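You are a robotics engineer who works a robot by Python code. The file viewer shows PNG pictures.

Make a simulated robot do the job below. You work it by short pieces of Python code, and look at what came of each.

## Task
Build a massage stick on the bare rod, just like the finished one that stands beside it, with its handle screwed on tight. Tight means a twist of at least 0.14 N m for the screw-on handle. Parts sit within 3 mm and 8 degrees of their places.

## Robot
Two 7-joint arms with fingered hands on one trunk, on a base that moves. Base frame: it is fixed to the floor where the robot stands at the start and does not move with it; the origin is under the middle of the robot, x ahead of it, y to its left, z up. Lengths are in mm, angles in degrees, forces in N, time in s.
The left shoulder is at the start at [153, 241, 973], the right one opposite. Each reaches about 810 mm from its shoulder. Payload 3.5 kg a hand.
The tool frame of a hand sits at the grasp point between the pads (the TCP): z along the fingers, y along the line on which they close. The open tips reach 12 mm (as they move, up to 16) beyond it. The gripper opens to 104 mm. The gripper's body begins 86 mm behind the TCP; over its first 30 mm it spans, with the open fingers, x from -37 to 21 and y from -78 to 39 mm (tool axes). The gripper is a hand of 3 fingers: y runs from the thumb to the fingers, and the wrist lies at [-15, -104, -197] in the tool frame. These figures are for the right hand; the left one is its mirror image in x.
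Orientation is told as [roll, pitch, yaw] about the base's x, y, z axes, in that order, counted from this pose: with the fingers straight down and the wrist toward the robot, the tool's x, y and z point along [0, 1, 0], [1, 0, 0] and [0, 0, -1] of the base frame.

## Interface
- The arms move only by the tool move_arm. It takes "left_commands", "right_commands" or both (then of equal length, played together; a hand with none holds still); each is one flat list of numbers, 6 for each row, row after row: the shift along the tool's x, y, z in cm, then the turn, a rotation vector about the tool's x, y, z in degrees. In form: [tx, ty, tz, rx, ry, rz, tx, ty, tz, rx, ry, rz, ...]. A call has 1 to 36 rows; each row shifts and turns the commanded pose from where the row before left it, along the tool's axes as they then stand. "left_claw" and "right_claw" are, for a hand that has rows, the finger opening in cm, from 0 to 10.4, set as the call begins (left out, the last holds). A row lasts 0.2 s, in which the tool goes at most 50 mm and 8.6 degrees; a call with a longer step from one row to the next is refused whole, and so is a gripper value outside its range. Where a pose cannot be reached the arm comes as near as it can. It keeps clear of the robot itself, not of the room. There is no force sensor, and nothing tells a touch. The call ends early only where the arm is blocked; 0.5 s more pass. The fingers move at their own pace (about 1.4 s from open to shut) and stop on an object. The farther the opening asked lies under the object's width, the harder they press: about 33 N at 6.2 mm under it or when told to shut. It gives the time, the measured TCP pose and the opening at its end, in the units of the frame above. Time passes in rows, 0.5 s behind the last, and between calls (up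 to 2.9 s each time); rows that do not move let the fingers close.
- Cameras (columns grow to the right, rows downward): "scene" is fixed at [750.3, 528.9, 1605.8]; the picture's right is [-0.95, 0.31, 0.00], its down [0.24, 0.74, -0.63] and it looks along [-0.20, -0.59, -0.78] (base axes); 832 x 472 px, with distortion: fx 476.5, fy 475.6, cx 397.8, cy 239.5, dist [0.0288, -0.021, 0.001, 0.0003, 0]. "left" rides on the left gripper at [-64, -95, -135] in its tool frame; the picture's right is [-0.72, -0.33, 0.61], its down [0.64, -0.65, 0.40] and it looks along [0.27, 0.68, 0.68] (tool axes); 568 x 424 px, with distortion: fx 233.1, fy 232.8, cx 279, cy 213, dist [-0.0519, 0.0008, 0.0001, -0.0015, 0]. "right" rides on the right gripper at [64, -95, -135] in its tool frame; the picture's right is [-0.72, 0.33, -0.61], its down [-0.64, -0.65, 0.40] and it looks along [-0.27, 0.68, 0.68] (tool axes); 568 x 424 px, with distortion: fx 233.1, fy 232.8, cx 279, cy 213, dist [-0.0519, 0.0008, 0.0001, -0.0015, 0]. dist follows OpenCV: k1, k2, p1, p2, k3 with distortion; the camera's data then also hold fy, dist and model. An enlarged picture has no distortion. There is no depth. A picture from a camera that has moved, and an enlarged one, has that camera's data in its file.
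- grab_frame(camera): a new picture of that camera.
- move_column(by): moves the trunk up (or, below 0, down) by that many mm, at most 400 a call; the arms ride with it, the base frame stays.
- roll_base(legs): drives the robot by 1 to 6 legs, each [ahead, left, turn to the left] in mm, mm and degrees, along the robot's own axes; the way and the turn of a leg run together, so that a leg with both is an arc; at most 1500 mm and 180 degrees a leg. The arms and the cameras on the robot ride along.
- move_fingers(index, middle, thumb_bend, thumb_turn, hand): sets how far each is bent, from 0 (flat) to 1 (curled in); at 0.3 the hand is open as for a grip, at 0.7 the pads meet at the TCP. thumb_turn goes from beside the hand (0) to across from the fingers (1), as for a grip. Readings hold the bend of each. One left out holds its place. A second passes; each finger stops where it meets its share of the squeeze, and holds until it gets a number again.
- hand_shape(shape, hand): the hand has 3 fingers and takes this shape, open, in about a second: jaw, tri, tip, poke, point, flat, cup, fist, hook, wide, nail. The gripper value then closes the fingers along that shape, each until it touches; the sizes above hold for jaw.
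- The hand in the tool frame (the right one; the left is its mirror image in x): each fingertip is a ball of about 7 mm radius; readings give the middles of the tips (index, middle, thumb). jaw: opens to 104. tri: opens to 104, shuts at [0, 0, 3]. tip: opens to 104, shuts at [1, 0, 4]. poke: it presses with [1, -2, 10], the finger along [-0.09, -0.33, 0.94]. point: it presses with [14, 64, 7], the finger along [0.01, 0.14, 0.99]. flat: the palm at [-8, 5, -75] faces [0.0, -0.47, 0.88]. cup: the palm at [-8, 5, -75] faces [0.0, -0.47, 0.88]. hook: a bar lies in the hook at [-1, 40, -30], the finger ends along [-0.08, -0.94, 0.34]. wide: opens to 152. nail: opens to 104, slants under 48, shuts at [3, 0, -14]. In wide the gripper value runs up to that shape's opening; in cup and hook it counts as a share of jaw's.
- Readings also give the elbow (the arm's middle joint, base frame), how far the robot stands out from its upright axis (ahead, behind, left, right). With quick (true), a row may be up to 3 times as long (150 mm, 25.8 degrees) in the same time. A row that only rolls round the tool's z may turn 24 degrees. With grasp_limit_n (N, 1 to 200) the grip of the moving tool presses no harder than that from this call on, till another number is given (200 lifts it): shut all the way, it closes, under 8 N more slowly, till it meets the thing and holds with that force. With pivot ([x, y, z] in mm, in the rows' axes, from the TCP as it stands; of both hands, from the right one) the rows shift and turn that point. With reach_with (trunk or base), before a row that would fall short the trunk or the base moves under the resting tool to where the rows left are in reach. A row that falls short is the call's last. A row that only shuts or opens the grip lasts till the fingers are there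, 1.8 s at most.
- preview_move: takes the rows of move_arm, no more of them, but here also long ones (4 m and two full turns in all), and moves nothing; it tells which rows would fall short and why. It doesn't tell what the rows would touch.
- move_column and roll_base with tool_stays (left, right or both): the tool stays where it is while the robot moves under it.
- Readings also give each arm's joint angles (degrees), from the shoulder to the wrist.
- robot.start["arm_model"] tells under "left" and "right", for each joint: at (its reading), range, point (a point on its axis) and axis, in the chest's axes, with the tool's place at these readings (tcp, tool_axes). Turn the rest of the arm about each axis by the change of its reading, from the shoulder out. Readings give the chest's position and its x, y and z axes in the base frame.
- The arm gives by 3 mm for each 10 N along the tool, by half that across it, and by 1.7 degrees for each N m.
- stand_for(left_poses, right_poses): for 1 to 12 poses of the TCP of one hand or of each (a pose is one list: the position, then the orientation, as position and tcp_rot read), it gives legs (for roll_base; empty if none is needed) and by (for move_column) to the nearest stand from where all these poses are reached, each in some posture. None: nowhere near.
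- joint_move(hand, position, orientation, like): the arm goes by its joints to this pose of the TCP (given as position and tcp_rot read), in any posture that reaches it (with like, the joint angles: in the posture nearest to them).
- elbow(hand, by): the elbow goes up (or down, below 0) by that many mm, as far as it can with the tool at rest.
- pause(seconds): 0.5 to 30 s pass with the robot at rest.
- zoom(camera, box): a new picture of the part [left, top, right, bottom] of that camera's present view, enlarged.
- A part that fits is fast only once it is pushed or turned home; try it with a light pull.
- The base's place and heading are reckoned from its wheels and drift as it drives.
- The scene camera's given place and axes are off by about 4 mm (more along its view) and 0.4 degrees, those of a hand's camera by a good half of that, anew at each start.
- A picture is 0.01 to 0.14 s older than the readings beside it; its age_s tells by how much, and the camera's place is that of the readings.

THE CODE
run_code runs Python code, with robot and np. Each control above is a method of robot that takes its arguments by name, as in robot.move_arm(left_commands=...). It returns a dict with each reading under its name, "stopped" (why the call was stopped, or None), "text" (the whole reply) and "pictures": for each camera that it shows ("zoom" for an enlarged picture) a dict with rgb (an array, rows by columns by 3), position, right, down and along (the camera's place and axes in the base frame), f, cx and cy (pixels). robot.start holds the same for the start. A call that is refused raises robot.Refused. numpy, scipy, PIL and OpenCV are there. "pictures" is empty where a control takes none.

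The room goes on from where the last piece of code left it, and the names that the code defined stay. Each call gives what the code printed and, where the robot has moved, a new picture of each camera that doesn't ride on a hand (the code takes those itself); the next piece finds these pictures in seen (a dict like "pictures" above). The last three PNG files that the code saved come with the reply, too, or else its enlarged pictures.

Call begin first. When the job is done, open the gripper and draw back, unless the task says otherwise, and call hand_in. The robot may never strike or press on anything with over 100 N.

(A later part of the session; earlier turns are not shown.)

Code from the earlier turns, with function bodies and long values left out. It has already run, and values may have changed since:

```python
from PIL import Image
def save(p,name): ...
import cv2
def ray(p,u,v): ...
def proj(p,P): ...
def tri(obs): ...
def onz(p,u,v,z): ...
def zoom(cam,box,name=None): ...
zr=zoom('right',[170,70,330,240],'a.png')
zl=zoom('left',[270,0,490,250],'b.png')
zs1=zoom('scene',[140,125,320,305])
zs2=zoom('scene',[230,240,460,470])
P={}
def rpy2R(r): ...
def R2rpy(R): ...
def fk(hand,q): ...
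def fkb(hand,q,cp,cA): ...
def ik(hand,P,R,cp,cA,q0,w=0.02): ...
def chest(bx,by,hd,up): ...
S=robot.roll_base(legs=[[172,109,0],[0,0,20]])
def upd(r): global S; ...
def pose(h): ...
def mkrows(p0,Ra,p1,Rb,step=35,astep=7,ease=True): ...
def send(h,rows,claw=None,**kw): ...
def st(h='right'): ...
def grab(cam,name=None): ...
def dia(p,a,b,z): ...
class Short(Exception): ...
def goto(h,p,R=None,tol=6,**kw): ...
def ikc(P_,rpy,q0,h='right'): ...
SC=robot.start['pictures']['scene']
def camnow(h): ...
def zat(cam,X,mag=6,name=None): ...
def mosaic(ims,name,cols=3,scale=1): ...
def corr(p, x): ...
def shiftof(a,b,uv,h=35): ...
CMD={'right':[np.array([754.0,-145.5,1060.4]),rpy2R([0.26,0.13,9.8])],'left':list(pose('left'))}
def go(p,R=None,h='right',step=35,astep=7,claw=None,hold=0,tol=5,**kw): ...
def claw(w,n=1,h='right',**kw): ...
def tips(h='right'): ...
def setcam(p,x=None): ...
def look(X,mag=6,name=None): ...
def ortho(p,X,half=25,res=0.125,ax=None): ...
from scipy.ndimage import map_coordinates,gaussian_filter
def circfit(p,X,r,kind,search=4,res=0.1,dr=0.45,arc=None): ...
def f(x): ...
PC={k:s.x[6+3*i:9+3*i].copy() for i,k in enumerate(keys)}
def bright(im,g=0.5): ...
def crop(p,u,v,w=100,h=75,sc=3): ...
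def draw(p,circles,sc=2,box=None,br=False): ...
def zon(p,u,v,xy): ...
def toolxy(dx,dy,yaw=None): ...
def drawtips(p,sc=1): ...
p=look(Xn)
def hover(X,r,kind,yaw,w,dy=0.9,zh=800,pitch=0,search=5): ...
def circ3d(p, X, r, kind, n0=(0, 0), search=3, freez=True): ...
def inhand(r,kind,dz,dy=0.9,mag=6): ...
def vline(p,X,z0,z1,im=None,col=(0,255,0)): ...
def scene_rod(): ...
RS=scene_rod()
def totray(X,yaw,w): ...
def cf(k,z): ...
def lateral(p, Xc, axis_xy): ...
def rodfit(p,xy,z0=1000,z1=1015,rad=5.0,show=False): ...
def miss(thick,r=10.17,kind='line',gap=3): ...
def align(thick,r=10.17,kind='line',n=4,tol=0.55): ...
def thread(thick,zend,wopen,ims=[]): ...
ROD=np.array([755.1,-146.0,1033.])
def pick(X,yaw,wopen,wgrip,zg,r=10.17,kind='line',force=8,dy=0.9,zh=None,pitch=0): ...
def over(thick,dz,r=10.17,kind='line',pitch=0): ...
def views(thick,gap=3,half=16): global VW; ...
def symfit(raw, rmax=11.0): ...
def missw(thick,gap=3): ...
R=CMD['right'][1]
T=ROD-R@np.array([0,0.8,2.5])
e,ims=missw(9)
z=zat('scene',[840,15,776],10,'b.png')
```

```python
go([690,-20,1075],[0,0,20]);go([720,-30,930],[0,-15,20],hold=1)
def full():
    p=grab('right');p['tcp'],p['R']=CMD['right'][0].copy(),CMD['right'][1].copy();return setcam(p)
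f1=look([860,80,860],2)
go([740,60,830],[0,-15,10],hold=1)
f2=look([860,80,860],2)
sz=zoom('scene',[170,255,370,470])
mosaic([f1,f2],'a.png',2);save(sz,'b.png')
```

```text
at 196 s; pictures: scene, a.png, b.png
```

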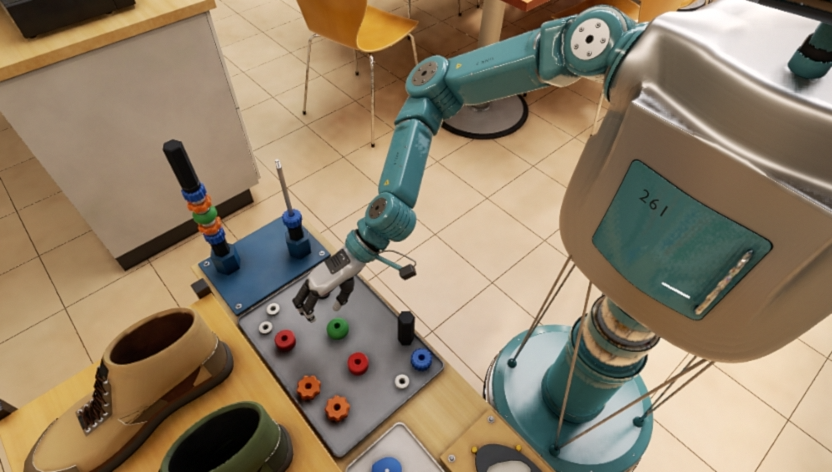

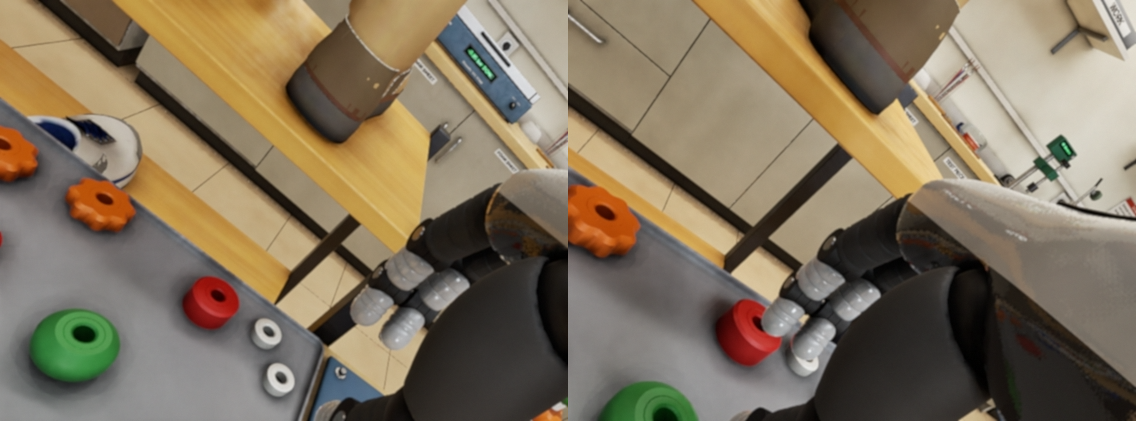

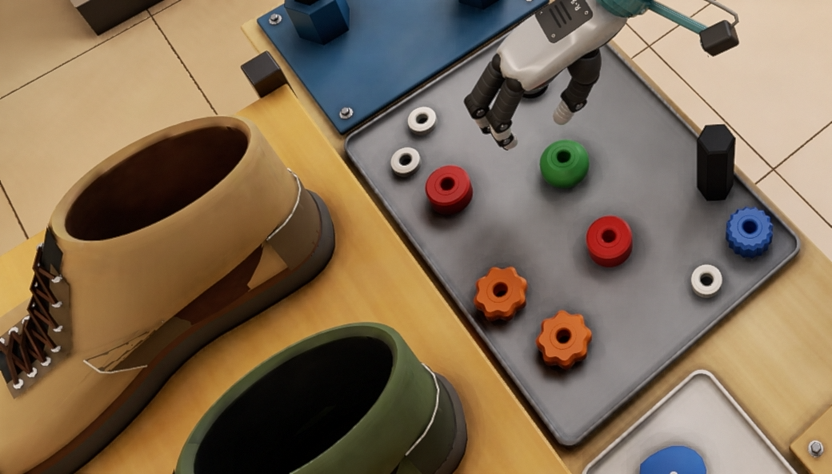

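```python
def plane(p,a,b):
    o,d1=ray(p,*a);_,d2=ray(p,*b);n=np.cross(d1,d2);n/=np.linalg.norm(n);return n,n@o
def line2(pl):
    N=np.array([p[0] for p in pl]);b=np.array([p[1] for p in pl]);out=[]
    for y in (0,100,200):
        s_=np.linalg.lstsq(N[:,[0,2]],b-N[:,1]*y,rcond=None);out.append((s_[0][0].round(),y,s_[0][1].round()))
    return out
print('top',line2([plane(sz,(289,85),(572,473)),plane(f1,(146,0),(408,237)),plane(f2,(712-568,0),(915-568,190))]))
print('bottom',line2([plane(f1,(109,0),(398,252)),plane(f2,(682-568,0),(893-568,197))]))
print('top(scene+f1)',line2([plane(sz,(289,85),(572,473)),plane(f1,(146,0),(408,237))]))
```

```text
top [(np.float64(918.0), 0, np.float64(900.0)), (np.float64(876.0), 100, np.float64(897.0)), (np.float64(835.0), 200, np.float64(895.0))]
bottom [(np.float64(937.0), 0, np.float64(879.0)), (np.float64(894.0), 100, np.float64(878.0)), (np.float64(852.0), 200, np.float64(876.0))]
top(scene+f1) [(np.float64(917.0), 0, np.float64(904.0)), (np.float64(876.0), 100, np.float64(902.0)), (np.float64(834.0), 200, np.float64(901.0))]
at 196 s; pictures: none, as the robot has not moved
```

```python
def shelfd(X): return (917-X[0])*0.923-X[1]*0.383
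def locate(X,r,kind,search=5.5):
    p=look(X);Xn,r_,sc,im=circfit(p,X,r,kind,search=search);print('fit',Xn,round(r_,2),round(sc,2))
    if sc<0.25: Image.fromarray(im).save('a.png');raise Short('poor fit')
    return Xn,im
def stack(X,yaw,post,pyaw,hpost,via=[],r=12.45,kind='out',wopen=34,wgrip=19,dy=1.1,pitch=-2,zt=805):
    go(np.r_[X[:2],802]-toolxy(0,dy,yaw),[0,pitch,yaw],step=20,hold=2,claw=wopen/10)
    Xn,im=locate(X,r,kind)
    c0=np.r_[Xn[:2],775.8]-toolxy(0,dy,yaw)
    go(c0+[0,0,7],step=7);go(c0,step=3,hold=1)
    claw(wgrip,2,grasp_limit_n=8);tips()
    go(c0+[0,0,9],step=3)
    c1=np.r_[post[:2],777.5+hpost]-toolxy(0,dy,pyaw)
    rows=[];cur,Rc=CMD['right']
    way=[(np.r_[c0[:2],zt],Rc)]+[(np.r_[v,zt],Rc) for v in via]+[(np.r_[c1[:2],zt],rpy2R([0,pitch,pyaw])),(c1+[0,0,5],rpy2R([0,pitch,pyaw]))]
    for p_,R_ in way: rows+=mkrows(cur,Rc,p_,R_,20,7);cur,Rc=p_,R_
    send('right',rows);CMD['right']=[cur,Rc]
    go(c1+[0,0,-0.3],step=2.5,hold=1);tips()
    pa=look(np.r_[post[:2],766.6+hpost+5],5)
    claw(wopen,2)
    pb=look(np.r_[post[:2],766.6+hpost+5],5);sb=zat('scene',np.r_[post[:2],783],10)
    mosaic([pa,pb,sb['rgb'][26:447,132:700]],'a.png',3)
go([700,-10,850],[0,-2,-20],claw=3.4)
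go([733,-22,803],hold=2)
K1,im=locate(PC['k1'],10.17,'line')
go([700,-25,810])
stack(np.r_[PC['w3'][:2],775.6],-20,K1,-10,10)
```

```text
fit [732.54 -23.13 776.43] 10.09 0.5
fit [681.42 -28.01 775.6 ] 12.41 0.71
tri 21.1 [[7.7, 16.9, 2.4], [-8.6, 18.3, 3.2], [0.0, -15.7, 2.4]] [0.64, 0.62, 0.63, 1.0]
tri 20.5 [[8.1, 15.4, 3.8], [-8.5, 18.2, 3.8], [0.0, -15.7, 2.4]] [0.63, 0.62, 0.62, 1.0]
at 209 s; pictures: scene, a.png
```

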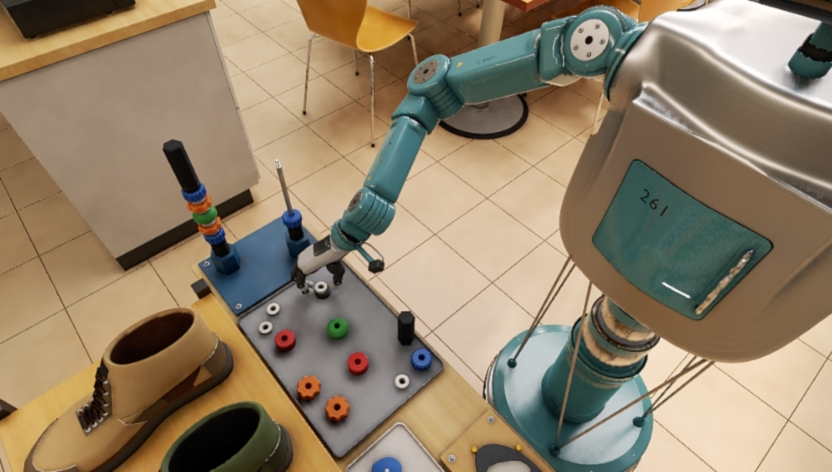

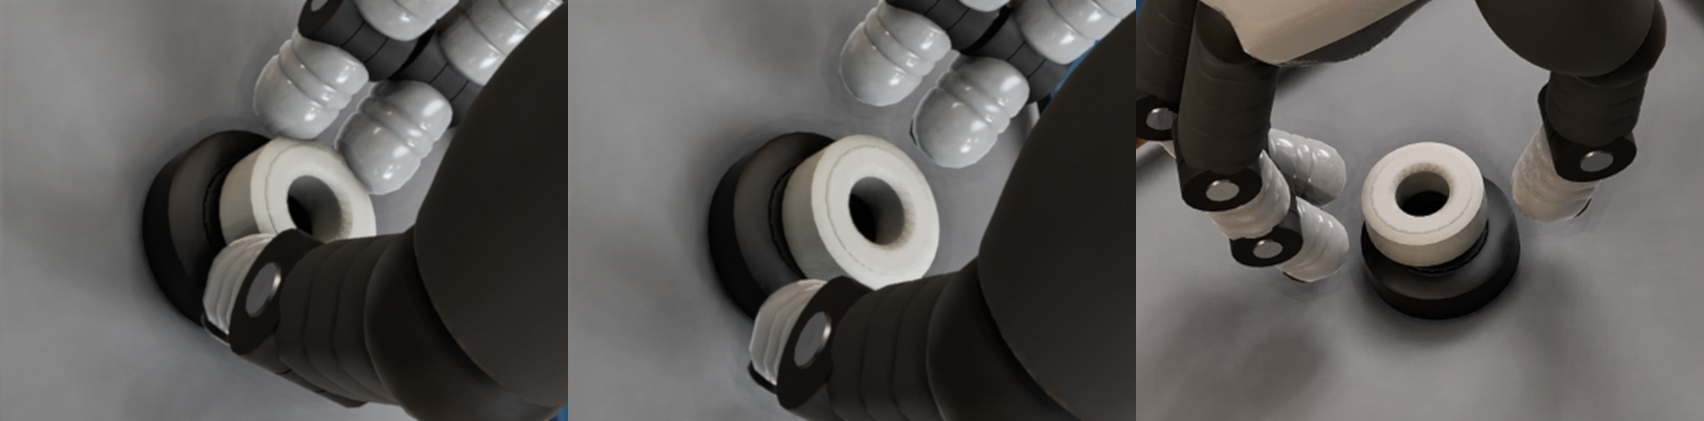

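```python
def regrip(post,ztop,zg,yaw,wgrip,r=12.45,kind='out',dy=1.1,force=8,wait=0):
    Xn,im=locate(np.r_[post[:2],ztop],r,kind)
    c0=np.r_[Xn[:2],zg]-toolxy(0,dy,yaw)
    go(c0,step=2,hold=1)
    claw(wgrip,3,grasp_limit_n=force);tips()
    go(c0+[0,0,6],step=2);go(c0+[0,0,14],step=4,hold=1);tips()
    t=CMD['right'][0];pa=look(t);sa=zat('scene',t,10)
    if wait:
        upd(robot.pause(seconds=wait));tips()
    pb=look(t)
    print('creep',shiftof(pa,pb,(270,190),35))
    mosaic([pa,pb,sa['rgb'][26:447,132:700]],'a.png',3)
regrip(K1,785.6,784.5,-10,18,wait=8)
```

```text
fit [732.61 -24.83 785.6 ] 12.4 0.72
tri 23.1 [[8.5, 18.3, 4.1], [-9.3, 16.5, 2.9], [0.4, -15.6, 1.6]] [0.62, 0.64, 0.61, 1.0]
tri 22.6 [[8.5, 18.3, 4.1], [-9.3, 16.5, 2.9], [0.4, -15.6, 1.6]] [0.62, 0.64, 0.61, 1.0]
tri 22.5 [[9.7, 17.4, 2.7], [-9.3, 16.5, 2.9], [0.2, -16.9, 2.4]] [0.62, 0.64, 0.61, 1.0]
creep (array([0.42, 1.8 ], dtype=float32), 0.9969556927680969)
at 220 s; pictures: scene, a.png
```

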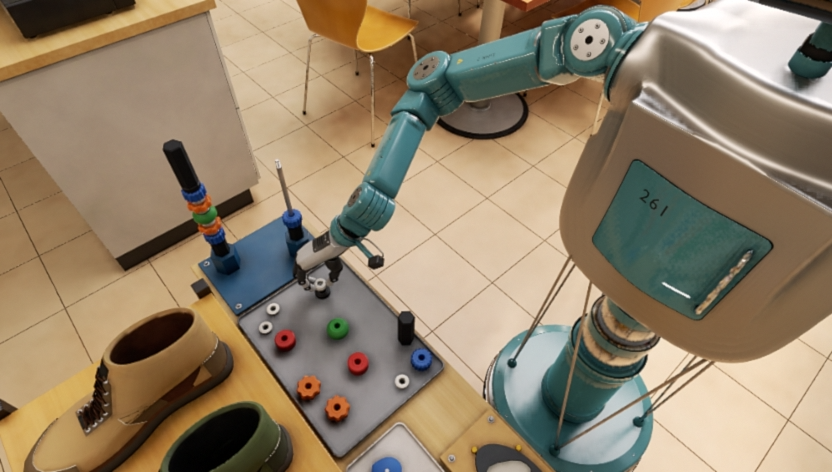

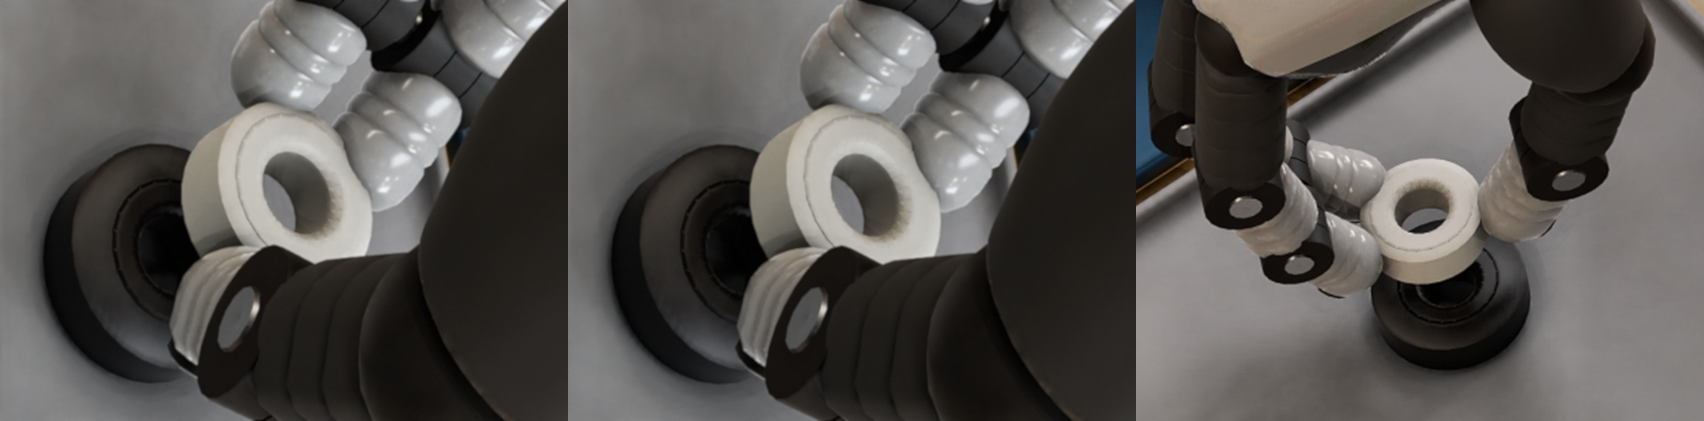

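```python
def overw(thick=9,dz=-1.0,pitch=-2,dy=0.8):
    t=CMD['right'][0]
    go(np.r_[t[:2],860],step=20);go([690,-20,1075],[0,pitch,20],step=30)
    R=CMD['right'][1];T=ROD-R@np.array([0,dy,dz]);PRE=1033+3+thick+dz
    go(np.r_[T[:2],1075],step=25);go(np.r_[T[:2],PRE+10],step=10);go(np.r_[T[:2],PRE],step=5,hold=1);tips()
overw()
e,ims=missw(9);mosaic(ims,'a.png',3)
```

```text
tri 19.5 [[9.6, 16.3, 3.3], [-9.1, 15.5, 4.3], [0.7, -16.4, 3.1]] [0.63, 0.64, 0.63, 1.0]
rod [ 754.76 -147.66] 5.05 [ 753.02 -143.58] 4.85
  fit 0.19 -2.2 -1.5 10.2
  fit 0.18 -1.9 -2.9 10.1
  miss [1.89 1.83]
at 227 s; pictures: scene, a.png
```

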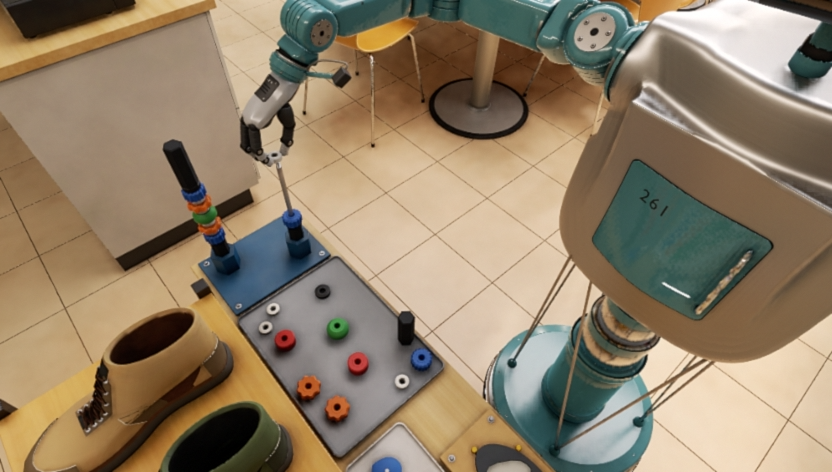

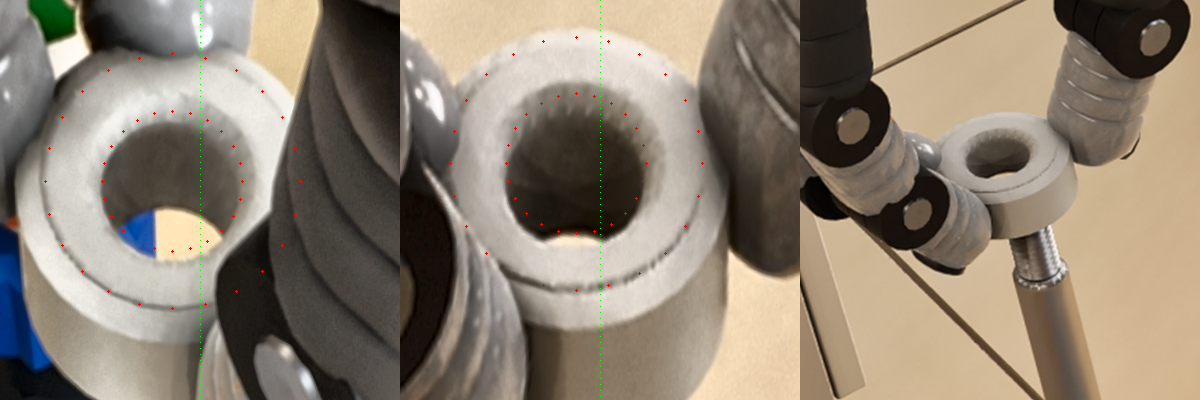

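```python
def alignw(thick=9,e0=None,n=4,tol=0.6):
    if e0 is not None: go(CMD['right'][0]-np.r_[e0*0.95,0],hold=1)
    for i in range(n):
        e,ims=missw(thick)
        if np.linalg.norm(e)<tol: break
        if np.linalg.norm(e)>4: mosaic(ims,'a.png',3);raise Short('big miss')
        go(CMD['right'][0]-np.r_[e*0.9,0],hold=1)
    mosaic(ims,'a.png',3)
alignw(9,e)
thread(9,982,44)
```

```text
rod [ 754.86 -147.28] 5.1 [ 753.02 -143.58] 4.85
  fit 0.14 0.0 0.3 10.3
  fit 0.21 0.1 -1.9 10.1
  miss [-0.1   0.02]
tri 17.9 [[7.4, 16.6, 3.5], [-9.1, 15.5, 4.3], [-0.1, -16.9, 2.8]] [0.62, 0.64, 0.63, 1.0]
tri 18.5 [[7.4, 16.6, 3.5], [-9.1, 15.5, 4.3], [-0.1, -16.9, 2.8]] [0.63, 0.64, 0.63, 1.0]
at 235 s; pictures: scene, a.png, b.png
```

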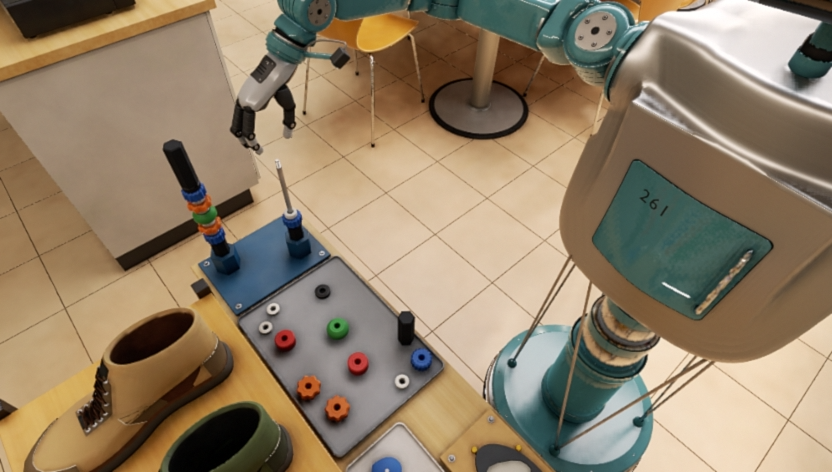

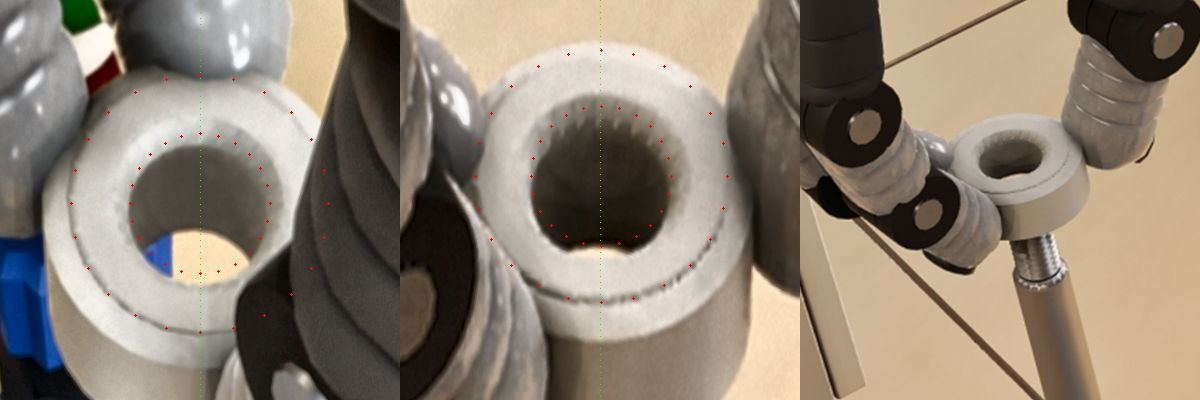

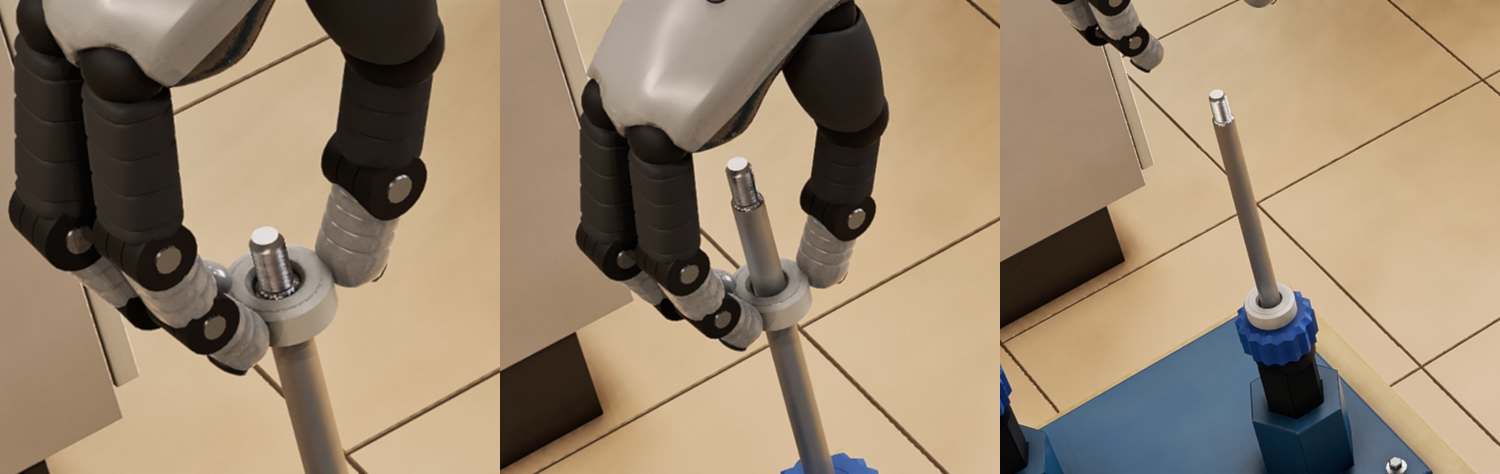

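```python
go([690,-20,1075],[0,0,20]);go([690,190,900],[0,-22,23])
upd(robot.hand_shape(shape='poke',hand='right'));upd(robot.pause(seconds=1));tips()
go([715,205,825],hold=1);st();tips()
O2=np.r_[P['or2'][:2]+[1.3,3],783.4]
O2,im=locate(O2,10.17,'line')
p=look(CMD['right'][0],3);sa=zat('scene',CMD['right'][0]+[0,0,20],4)
mosaic([im,drawtips(p),sa['rgb'][26:447,132:700]],'a.png',3)
```

```text
poke 0.0 [[2.2, 1.8, 3.0], [-9.2, -4.1, -47.5], [6.0, -3.3, -41.7]] [0.71, 0.93, 1.0, 1.0]
right [714.3, 206.2, 824.3] [-0.2, -22.0, 23.3] w 0.0 q [34.5, 37.1, -56.2, 96.0, -8.2, -47.2, 66.5] chest [151.9, 211.7, 1234.6] t 242.7
poke 0.0 [[2.2, 1.8, 3.0], [-9.2, -4.1, -47.5], [6.0, -3.3, -41.7]] [0.71, 0.93, 1.0, 1.0]
fit [758.35 221.78 783.4 ] 10.16 0.2
Traceback (most recent call last):
  File "code53", line 5, in <module>
    O2,im=locate(O2,10.17,'line')
          ~~~~~~^^^^^^^^^^^^^^^^^
  File "code49", line 4, in locate
    if sc<0.25: Image.fromarray(im).save('a.png');raise Short('poor fit')
                                                  ^^^^^^^^^^^^^^^^^^^^^^^
Short: poor fit
at 243 s; pictures: scene, a.png
```

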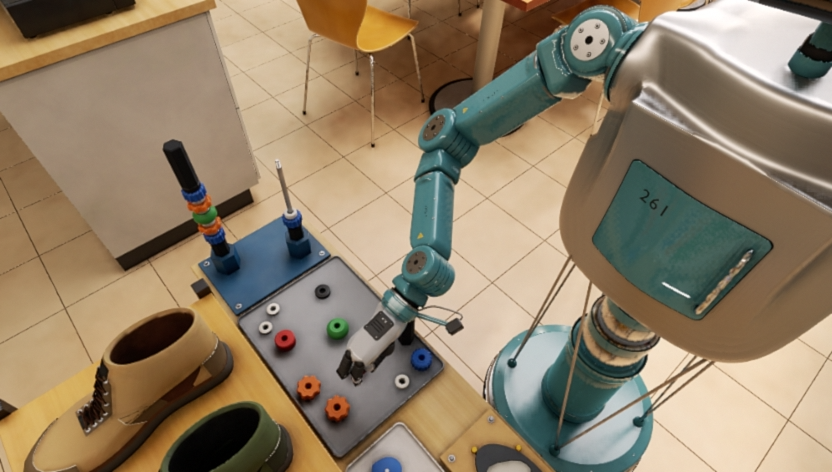

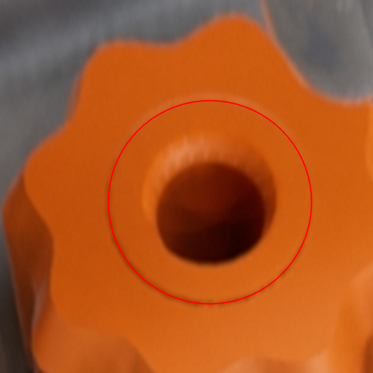

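```python
def locate(X,r,kind,search=5.5,thr=0.13):
    p=look(X);Xn,r_,sc,im=circfit(p,X,r,kind,search=search);print('fit',Xn,round(r_,2),round(sc,2))
    if sc<thr: Image.fromarray(im).save('a.png');raise Short('poor fit')
    return Xn,im
TIP=np.array([2,1,3.2])
def drag(X,way,yaw=5,pitch=-12,dz=2.0):
    R=rpy2R([0,pitch,yaw]);o=R@TIP
    back=np.array([-0.923,-0.383,0])
    go(X+back*45+[0,0,25]-o,R,step=15)
    go(X+[0,0,14]-o,step=12);go(X+[0,0,dz]-o,step=3,hold=1);st()
    pa=look(X,4);sa=zat('scene',X,8)
    for w in way: go(np.r_[w,X[2]+dz]-o,step=6)
    E=np.r_[way[-1],X[2]]
    go(E+[0,0,25]-o,step=6,hold=1)
    sb=zat('scene',E,6)
    mosaic([pa,sa['rgb'][26:447,132:700],sb['rgb'][26:447,132:700]],'a.png',3)
    return E
O2=np.array([758.35,221.8,783.4])
E=drag(O2,[[712,220]])
```

```text
right [755.1, 218.8, 789.3] [0.0, -12.0, 5.5] w 0.0 q [41.9, 21.8, -53.8, 74.6, -4.0, -58.7, 68.1] chest [151.6, 211.7, 1235.0] t 246.1
at 250 s; pictures: scene, a.png
```

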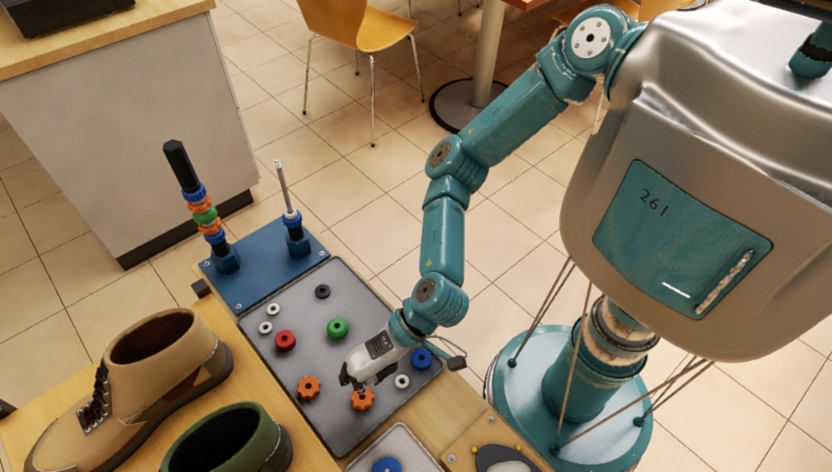

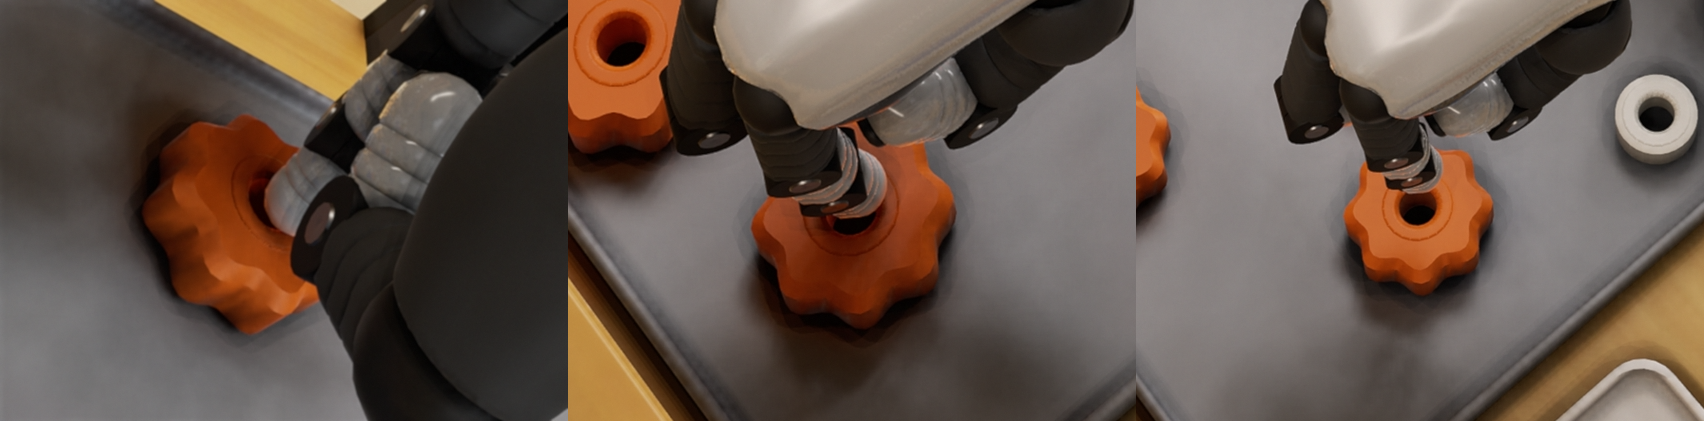

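```python
go([690,210,880],[0,0,15],step=20)
upd(robot.hand_shape(shape='tri',hand='right'));claw(58,2)
_cf=circfit
def pick(X,yaw,wopen,wgrip,zg,r=10.17,kind='line',force=8,dy=0.9,zh=None,pitch=0):
    zh=X[2]+24 if zh is None else zh
    go(np.r_[X[:2],zh]-toolxy(0,dy,yaw),[0,pitch,yaw],step=20,hold=2,claw=wopen/10)
    Xn,im=locate(X,r,kind)
    c0=np.r_[Xn[:2],zg]-toolxy(0,dy,yaw)
    go(c0+[0,0,7],step=7);go(c0,step=3,hold=1);st()
    p0=look(Xn,4)
    claw(wgrip,1,grasp_limit_n=force);claw(wgrip,3);tips()
    go(c0+[0,0,8],step=2);go(c0+[0,0,25],step=6,hold=1);tips()
    try:
        a=inhand(r,kind,zg-X[2])
    except Exception as ex:
        print(ex);a=(None,None,look(CMD['right'][0],4)['rgb'])
    mosaic([im,p0,a[2]],'a.png',3)
    return a
a=pick(E,15,58,35,778.8,pitch=-1)
```

```text
fit [714.88 219.63 783.4 ] 10.21 0.46
right [712.8, 219.5, 778.3] [-0.2, -1.0, 15.0] w 58.5 q [42.1, 25.5, -54.5, 79.9, 13.1, -60.8, 53.8] chest [152.0, 211.8, 1234.5] t 256.6
tri 36.6 [[8.8, 24.7, 3.6], [-7.9, 24.6, 3.9], [-0.1, -26.2, 2.4]] [0.56, 0.56, 0.56, 1.0]
tri 37.8 [[8.8, 24.7, 3.6], [-7.9, 24.6, 3.9], [-0.1, -26.2, 2.4]] [0.56, 0.56, 0.55, 1.0]
in hand [ 0.87  1.01 -4.73] tilt [ 1.72 -0.14] (114, 0.029) w 37.8
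at 262 s; pictures: scene, a.png
```

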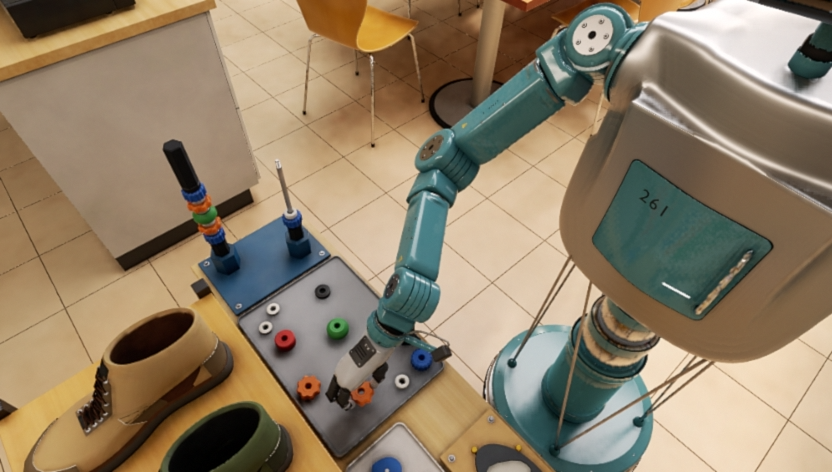

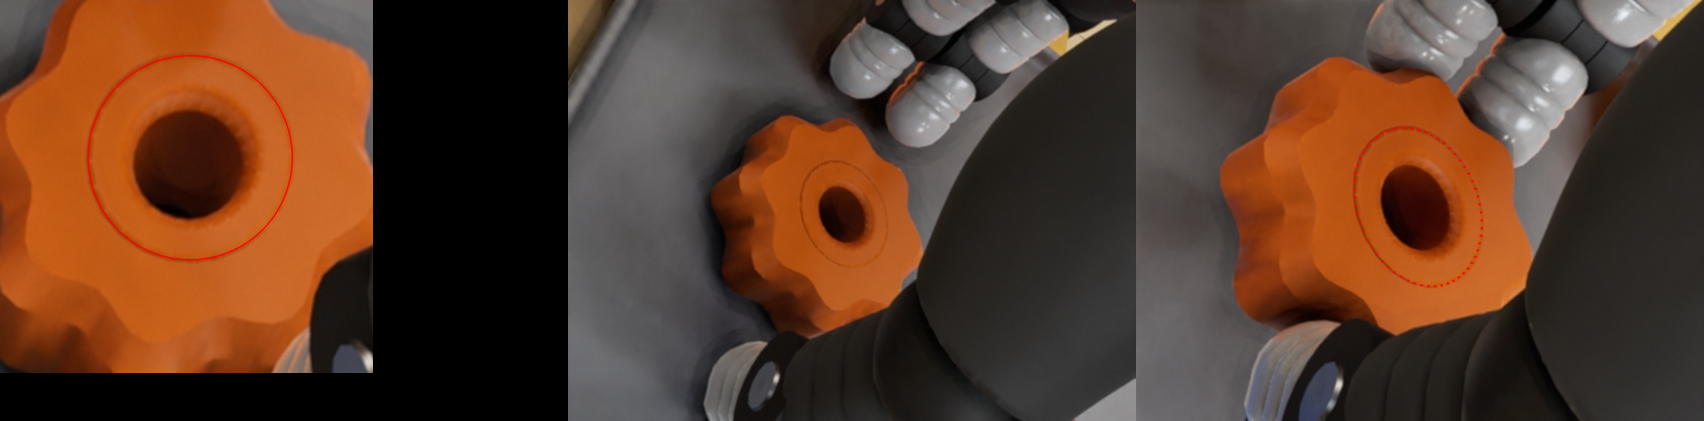

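```python
over(16.7,-4.7,pitch=-1)
ims=align(16.7);mosaic(ims,'a.png',2)
thread(16.7,982,60)
```

```text
in hand [ 0.69  0.93 -4.64] tilt [ 1.64 -0.1 ] (118, 0.048) w 37.0
rod [ 755.01 -146.44] 5.0 [ 753.02 -143.58] 4.85 | tilt [0.81 0.08] (118, 0.029) 0.5 | miss [-0.03  0.26]
tri 36.6 [[7.9, 25.4, 4.5], [-9.5, 24.8, 3.3], [0.6, -24.9, 2.6]] [0.56, 0.56, 0.56, 1.0]
tri 36.6 [[7.9, 25.4, 4.5], [-9.5, 24.8, 3.3], [0.6, -24.9, 2.6]] [0.56, 0.56, 0.56, 1.0]
at 277 s; pictures: scene, a.png, b.png
```

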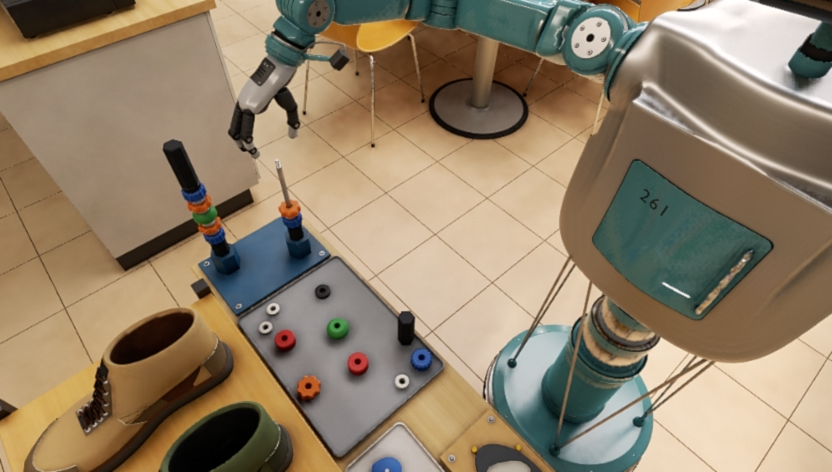

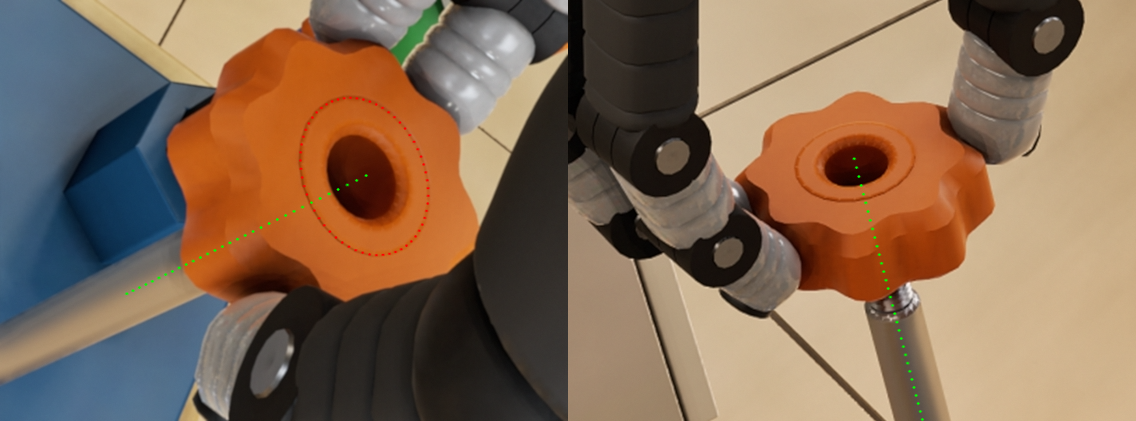

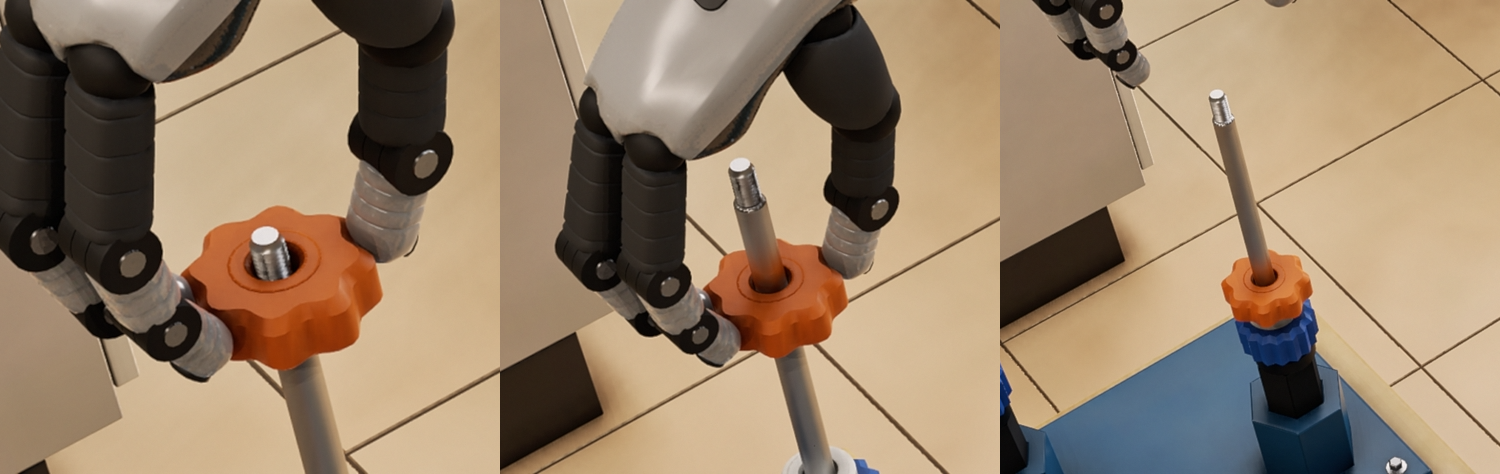

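```python
go([690,-20,1075],[0,0,20]);go([700,140,900],[0,-16,5])
upd(robot.hand_shape(shape='poke',hand='right'));upd(robot.pause(seconds=1))
go([735,140,825],hold=1,step=20)
O1,im=locate(np.r_[P['or1'][:2]+[0,1],783.4],10.17,'line');print(shelfd(O1))
Image.fromarray(im).save('c.png')
EO=drag(O1,[[760,180],[712,220]],yaw=5,pitch=-16)
```

```text
fit [801.42 172.29 783.4 ] 10.23 0.14
40.69814920412128
right [798.1, 169.6, 788.2] [-0.3, -15.8, 5.2] w 0.0 q [41.3, 25.2, -49.7, 69.8, -5.5, -49.5, 66.4] chest [152.1, 211.0, 1234.4] t 287.8
at 294 s; pictures: scene, c.png, a.png
```

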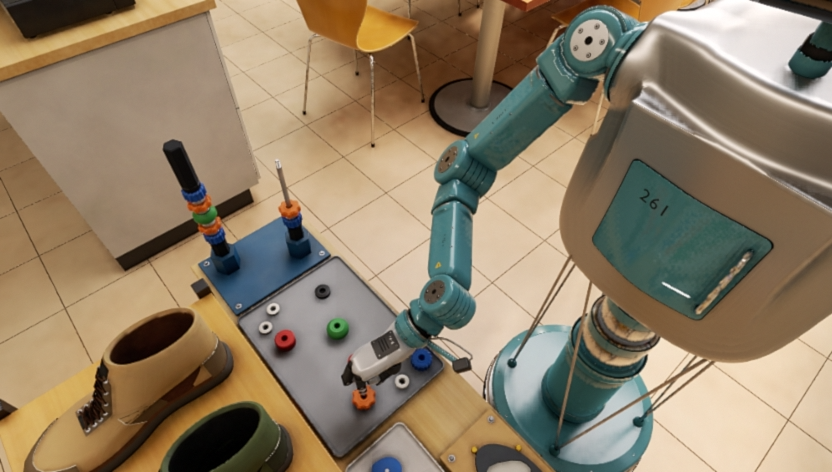

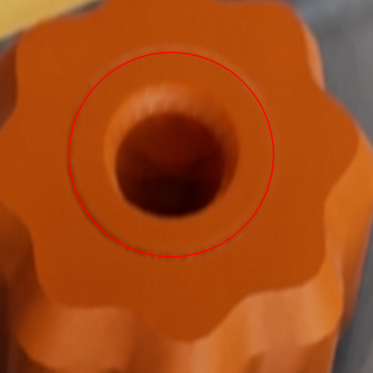

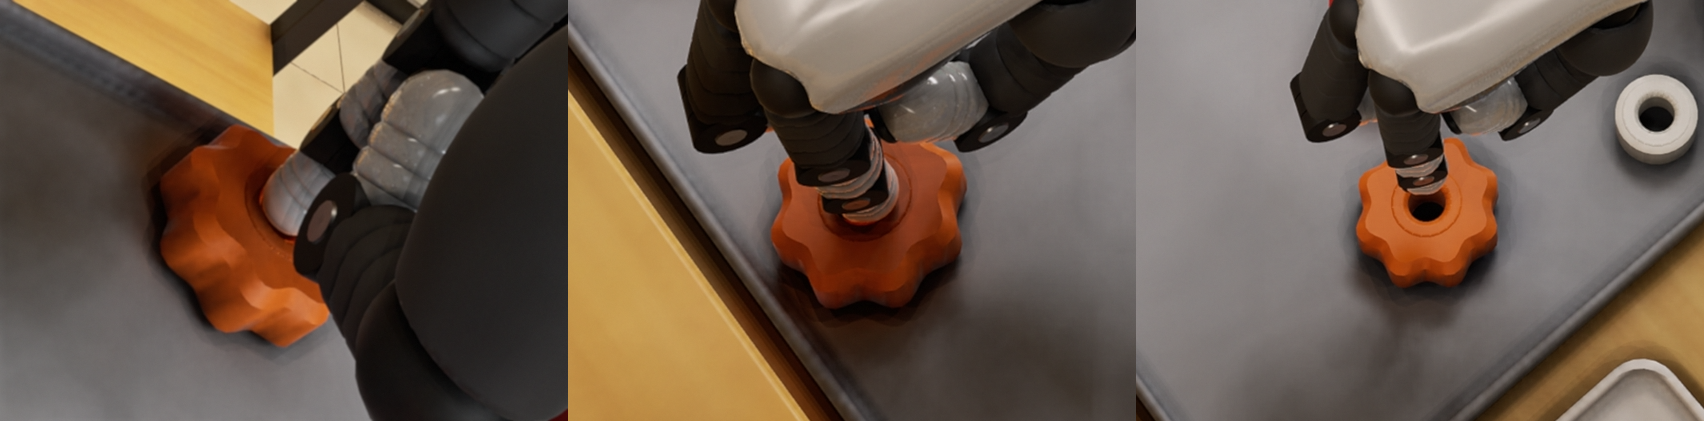

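```python
def armroom(pp,rp):
    q,e=ikc(pp,rp,S['right_joint angles']);_,_,pts=fkb('right',q,np.array(S['chest position']),S['chest axes'])
    seg=np.vstack([np.linspace(pts[3],pts[5],20),np.linspace(pts[5],np.array(pp,float),10)])
    rod=np.linspace([755,-146,780],[755,-146,1035],30)
    return q.round(),round(e,1),round(np.linalg.norm(seg[:,None]-rod[None],axis=2).min())
print(armroom([854,26,780],[0,-14,5]),armroom([834,-11,777],[0,-2,0]))
go([720,170,835],step=20);go([785,10,820],[0,-14,5],hold=1,step=25)
W5,im=locate(np.array([854,26,775.6]),12.45,'out');print(shelfd(W5))
Image.fromarray(im).save('c.png')
E5=drag(W5,[[820,27],[782,22]],yaw=5,pitch=-14,dz=2.3)
```

```text
(array([ 45.,  38., -51.,  56.,  16., -30.,  53.]), np.float64(0.0), 150) (array([ 44.,  38., -40.,  56.,  30., -43.,  35.]), np.float64(0.0), 123)
fit [857.    26.59 775.6 ] 12.57 0.7
45.19464045841934
right [853.9, 23.4, 780.1] [0.0, -13.8, 5.0] w 0.0 q [43.5, 37.0, -46.9, 56.1, 15.7, -29.9, 49.5] chest [152.0, 211.4, 1236.4] t 300.3
at 306 s; pictures: scene, c.png, a.png
```

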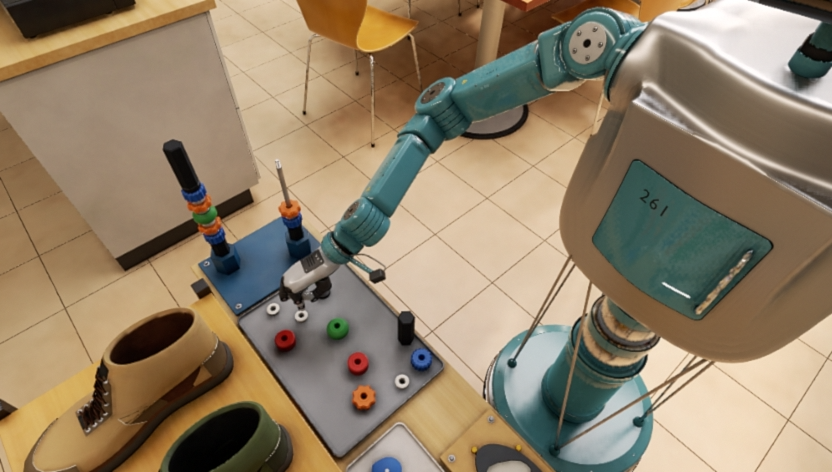

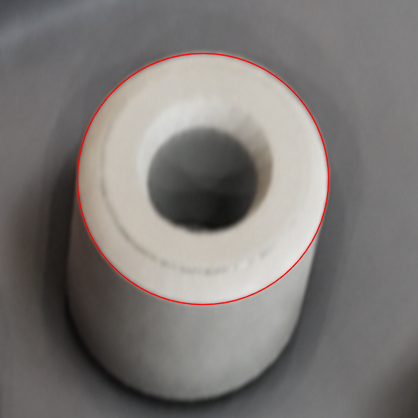

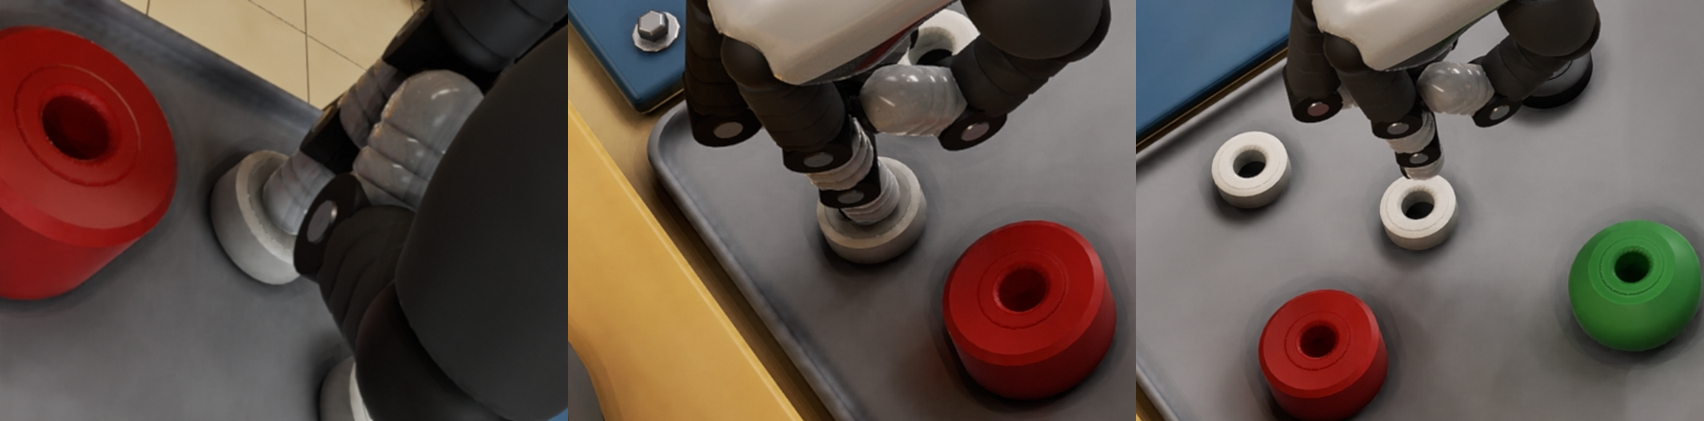

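```python
go([745,0,860],[0,-2,0],step=20)
upd(robot.hand_shape(shape='tri',hand='right'));claw(34,2)
go([733,-22,803],[0,-2,-10],hold=2,step=20)
K1,im=locate(K1,10.17,'line')
stack(E5,0,K1,-10,10)
import shutil;shutil.copy('a.png','b.png')
regrip(K1,785.6,784.5,-10,17)
```

```text
fit [732.94 -22.26 776.43] 10.11 0.52
fit [786.81  22.3  775.6 ] 12.52 0.69
tri 21.1 [[8.4, 14.0, 2.3], [-9.7, 15.5, 4.2], [-0.7, -18.3, 1.4]] [0.64, 0.63, 0.61, 1.0]
tri 21.6 [[8.4, 14.0, 2.3], [-9.1, 16.7, 2.7], [-0.7, -18.3, 1.4]] [0.64, 0.64, 0.61, 1.0]
fit [732.75 -22.22 785.6 ] 12.53 0.78
tri 19.9 [[9.2, 14.6, 4.5], [-8.1, 15.7, 3.7], [0.2, -18.6, 3.3]] [0.64, 0.64, 0.62, 1.0]
tri 19.9 [[9.2, 14.6, 4.5], [-8.1, 15.7, 3.7], [0.2, -18.6, 3.3]] [0.64, 0.64, 0.62, 1.0]
creep (array([ 0.01, -0.01], dtype=float32), 0.9998182058334351)
at 326 s; pictures: scene, b.png, a.png
```

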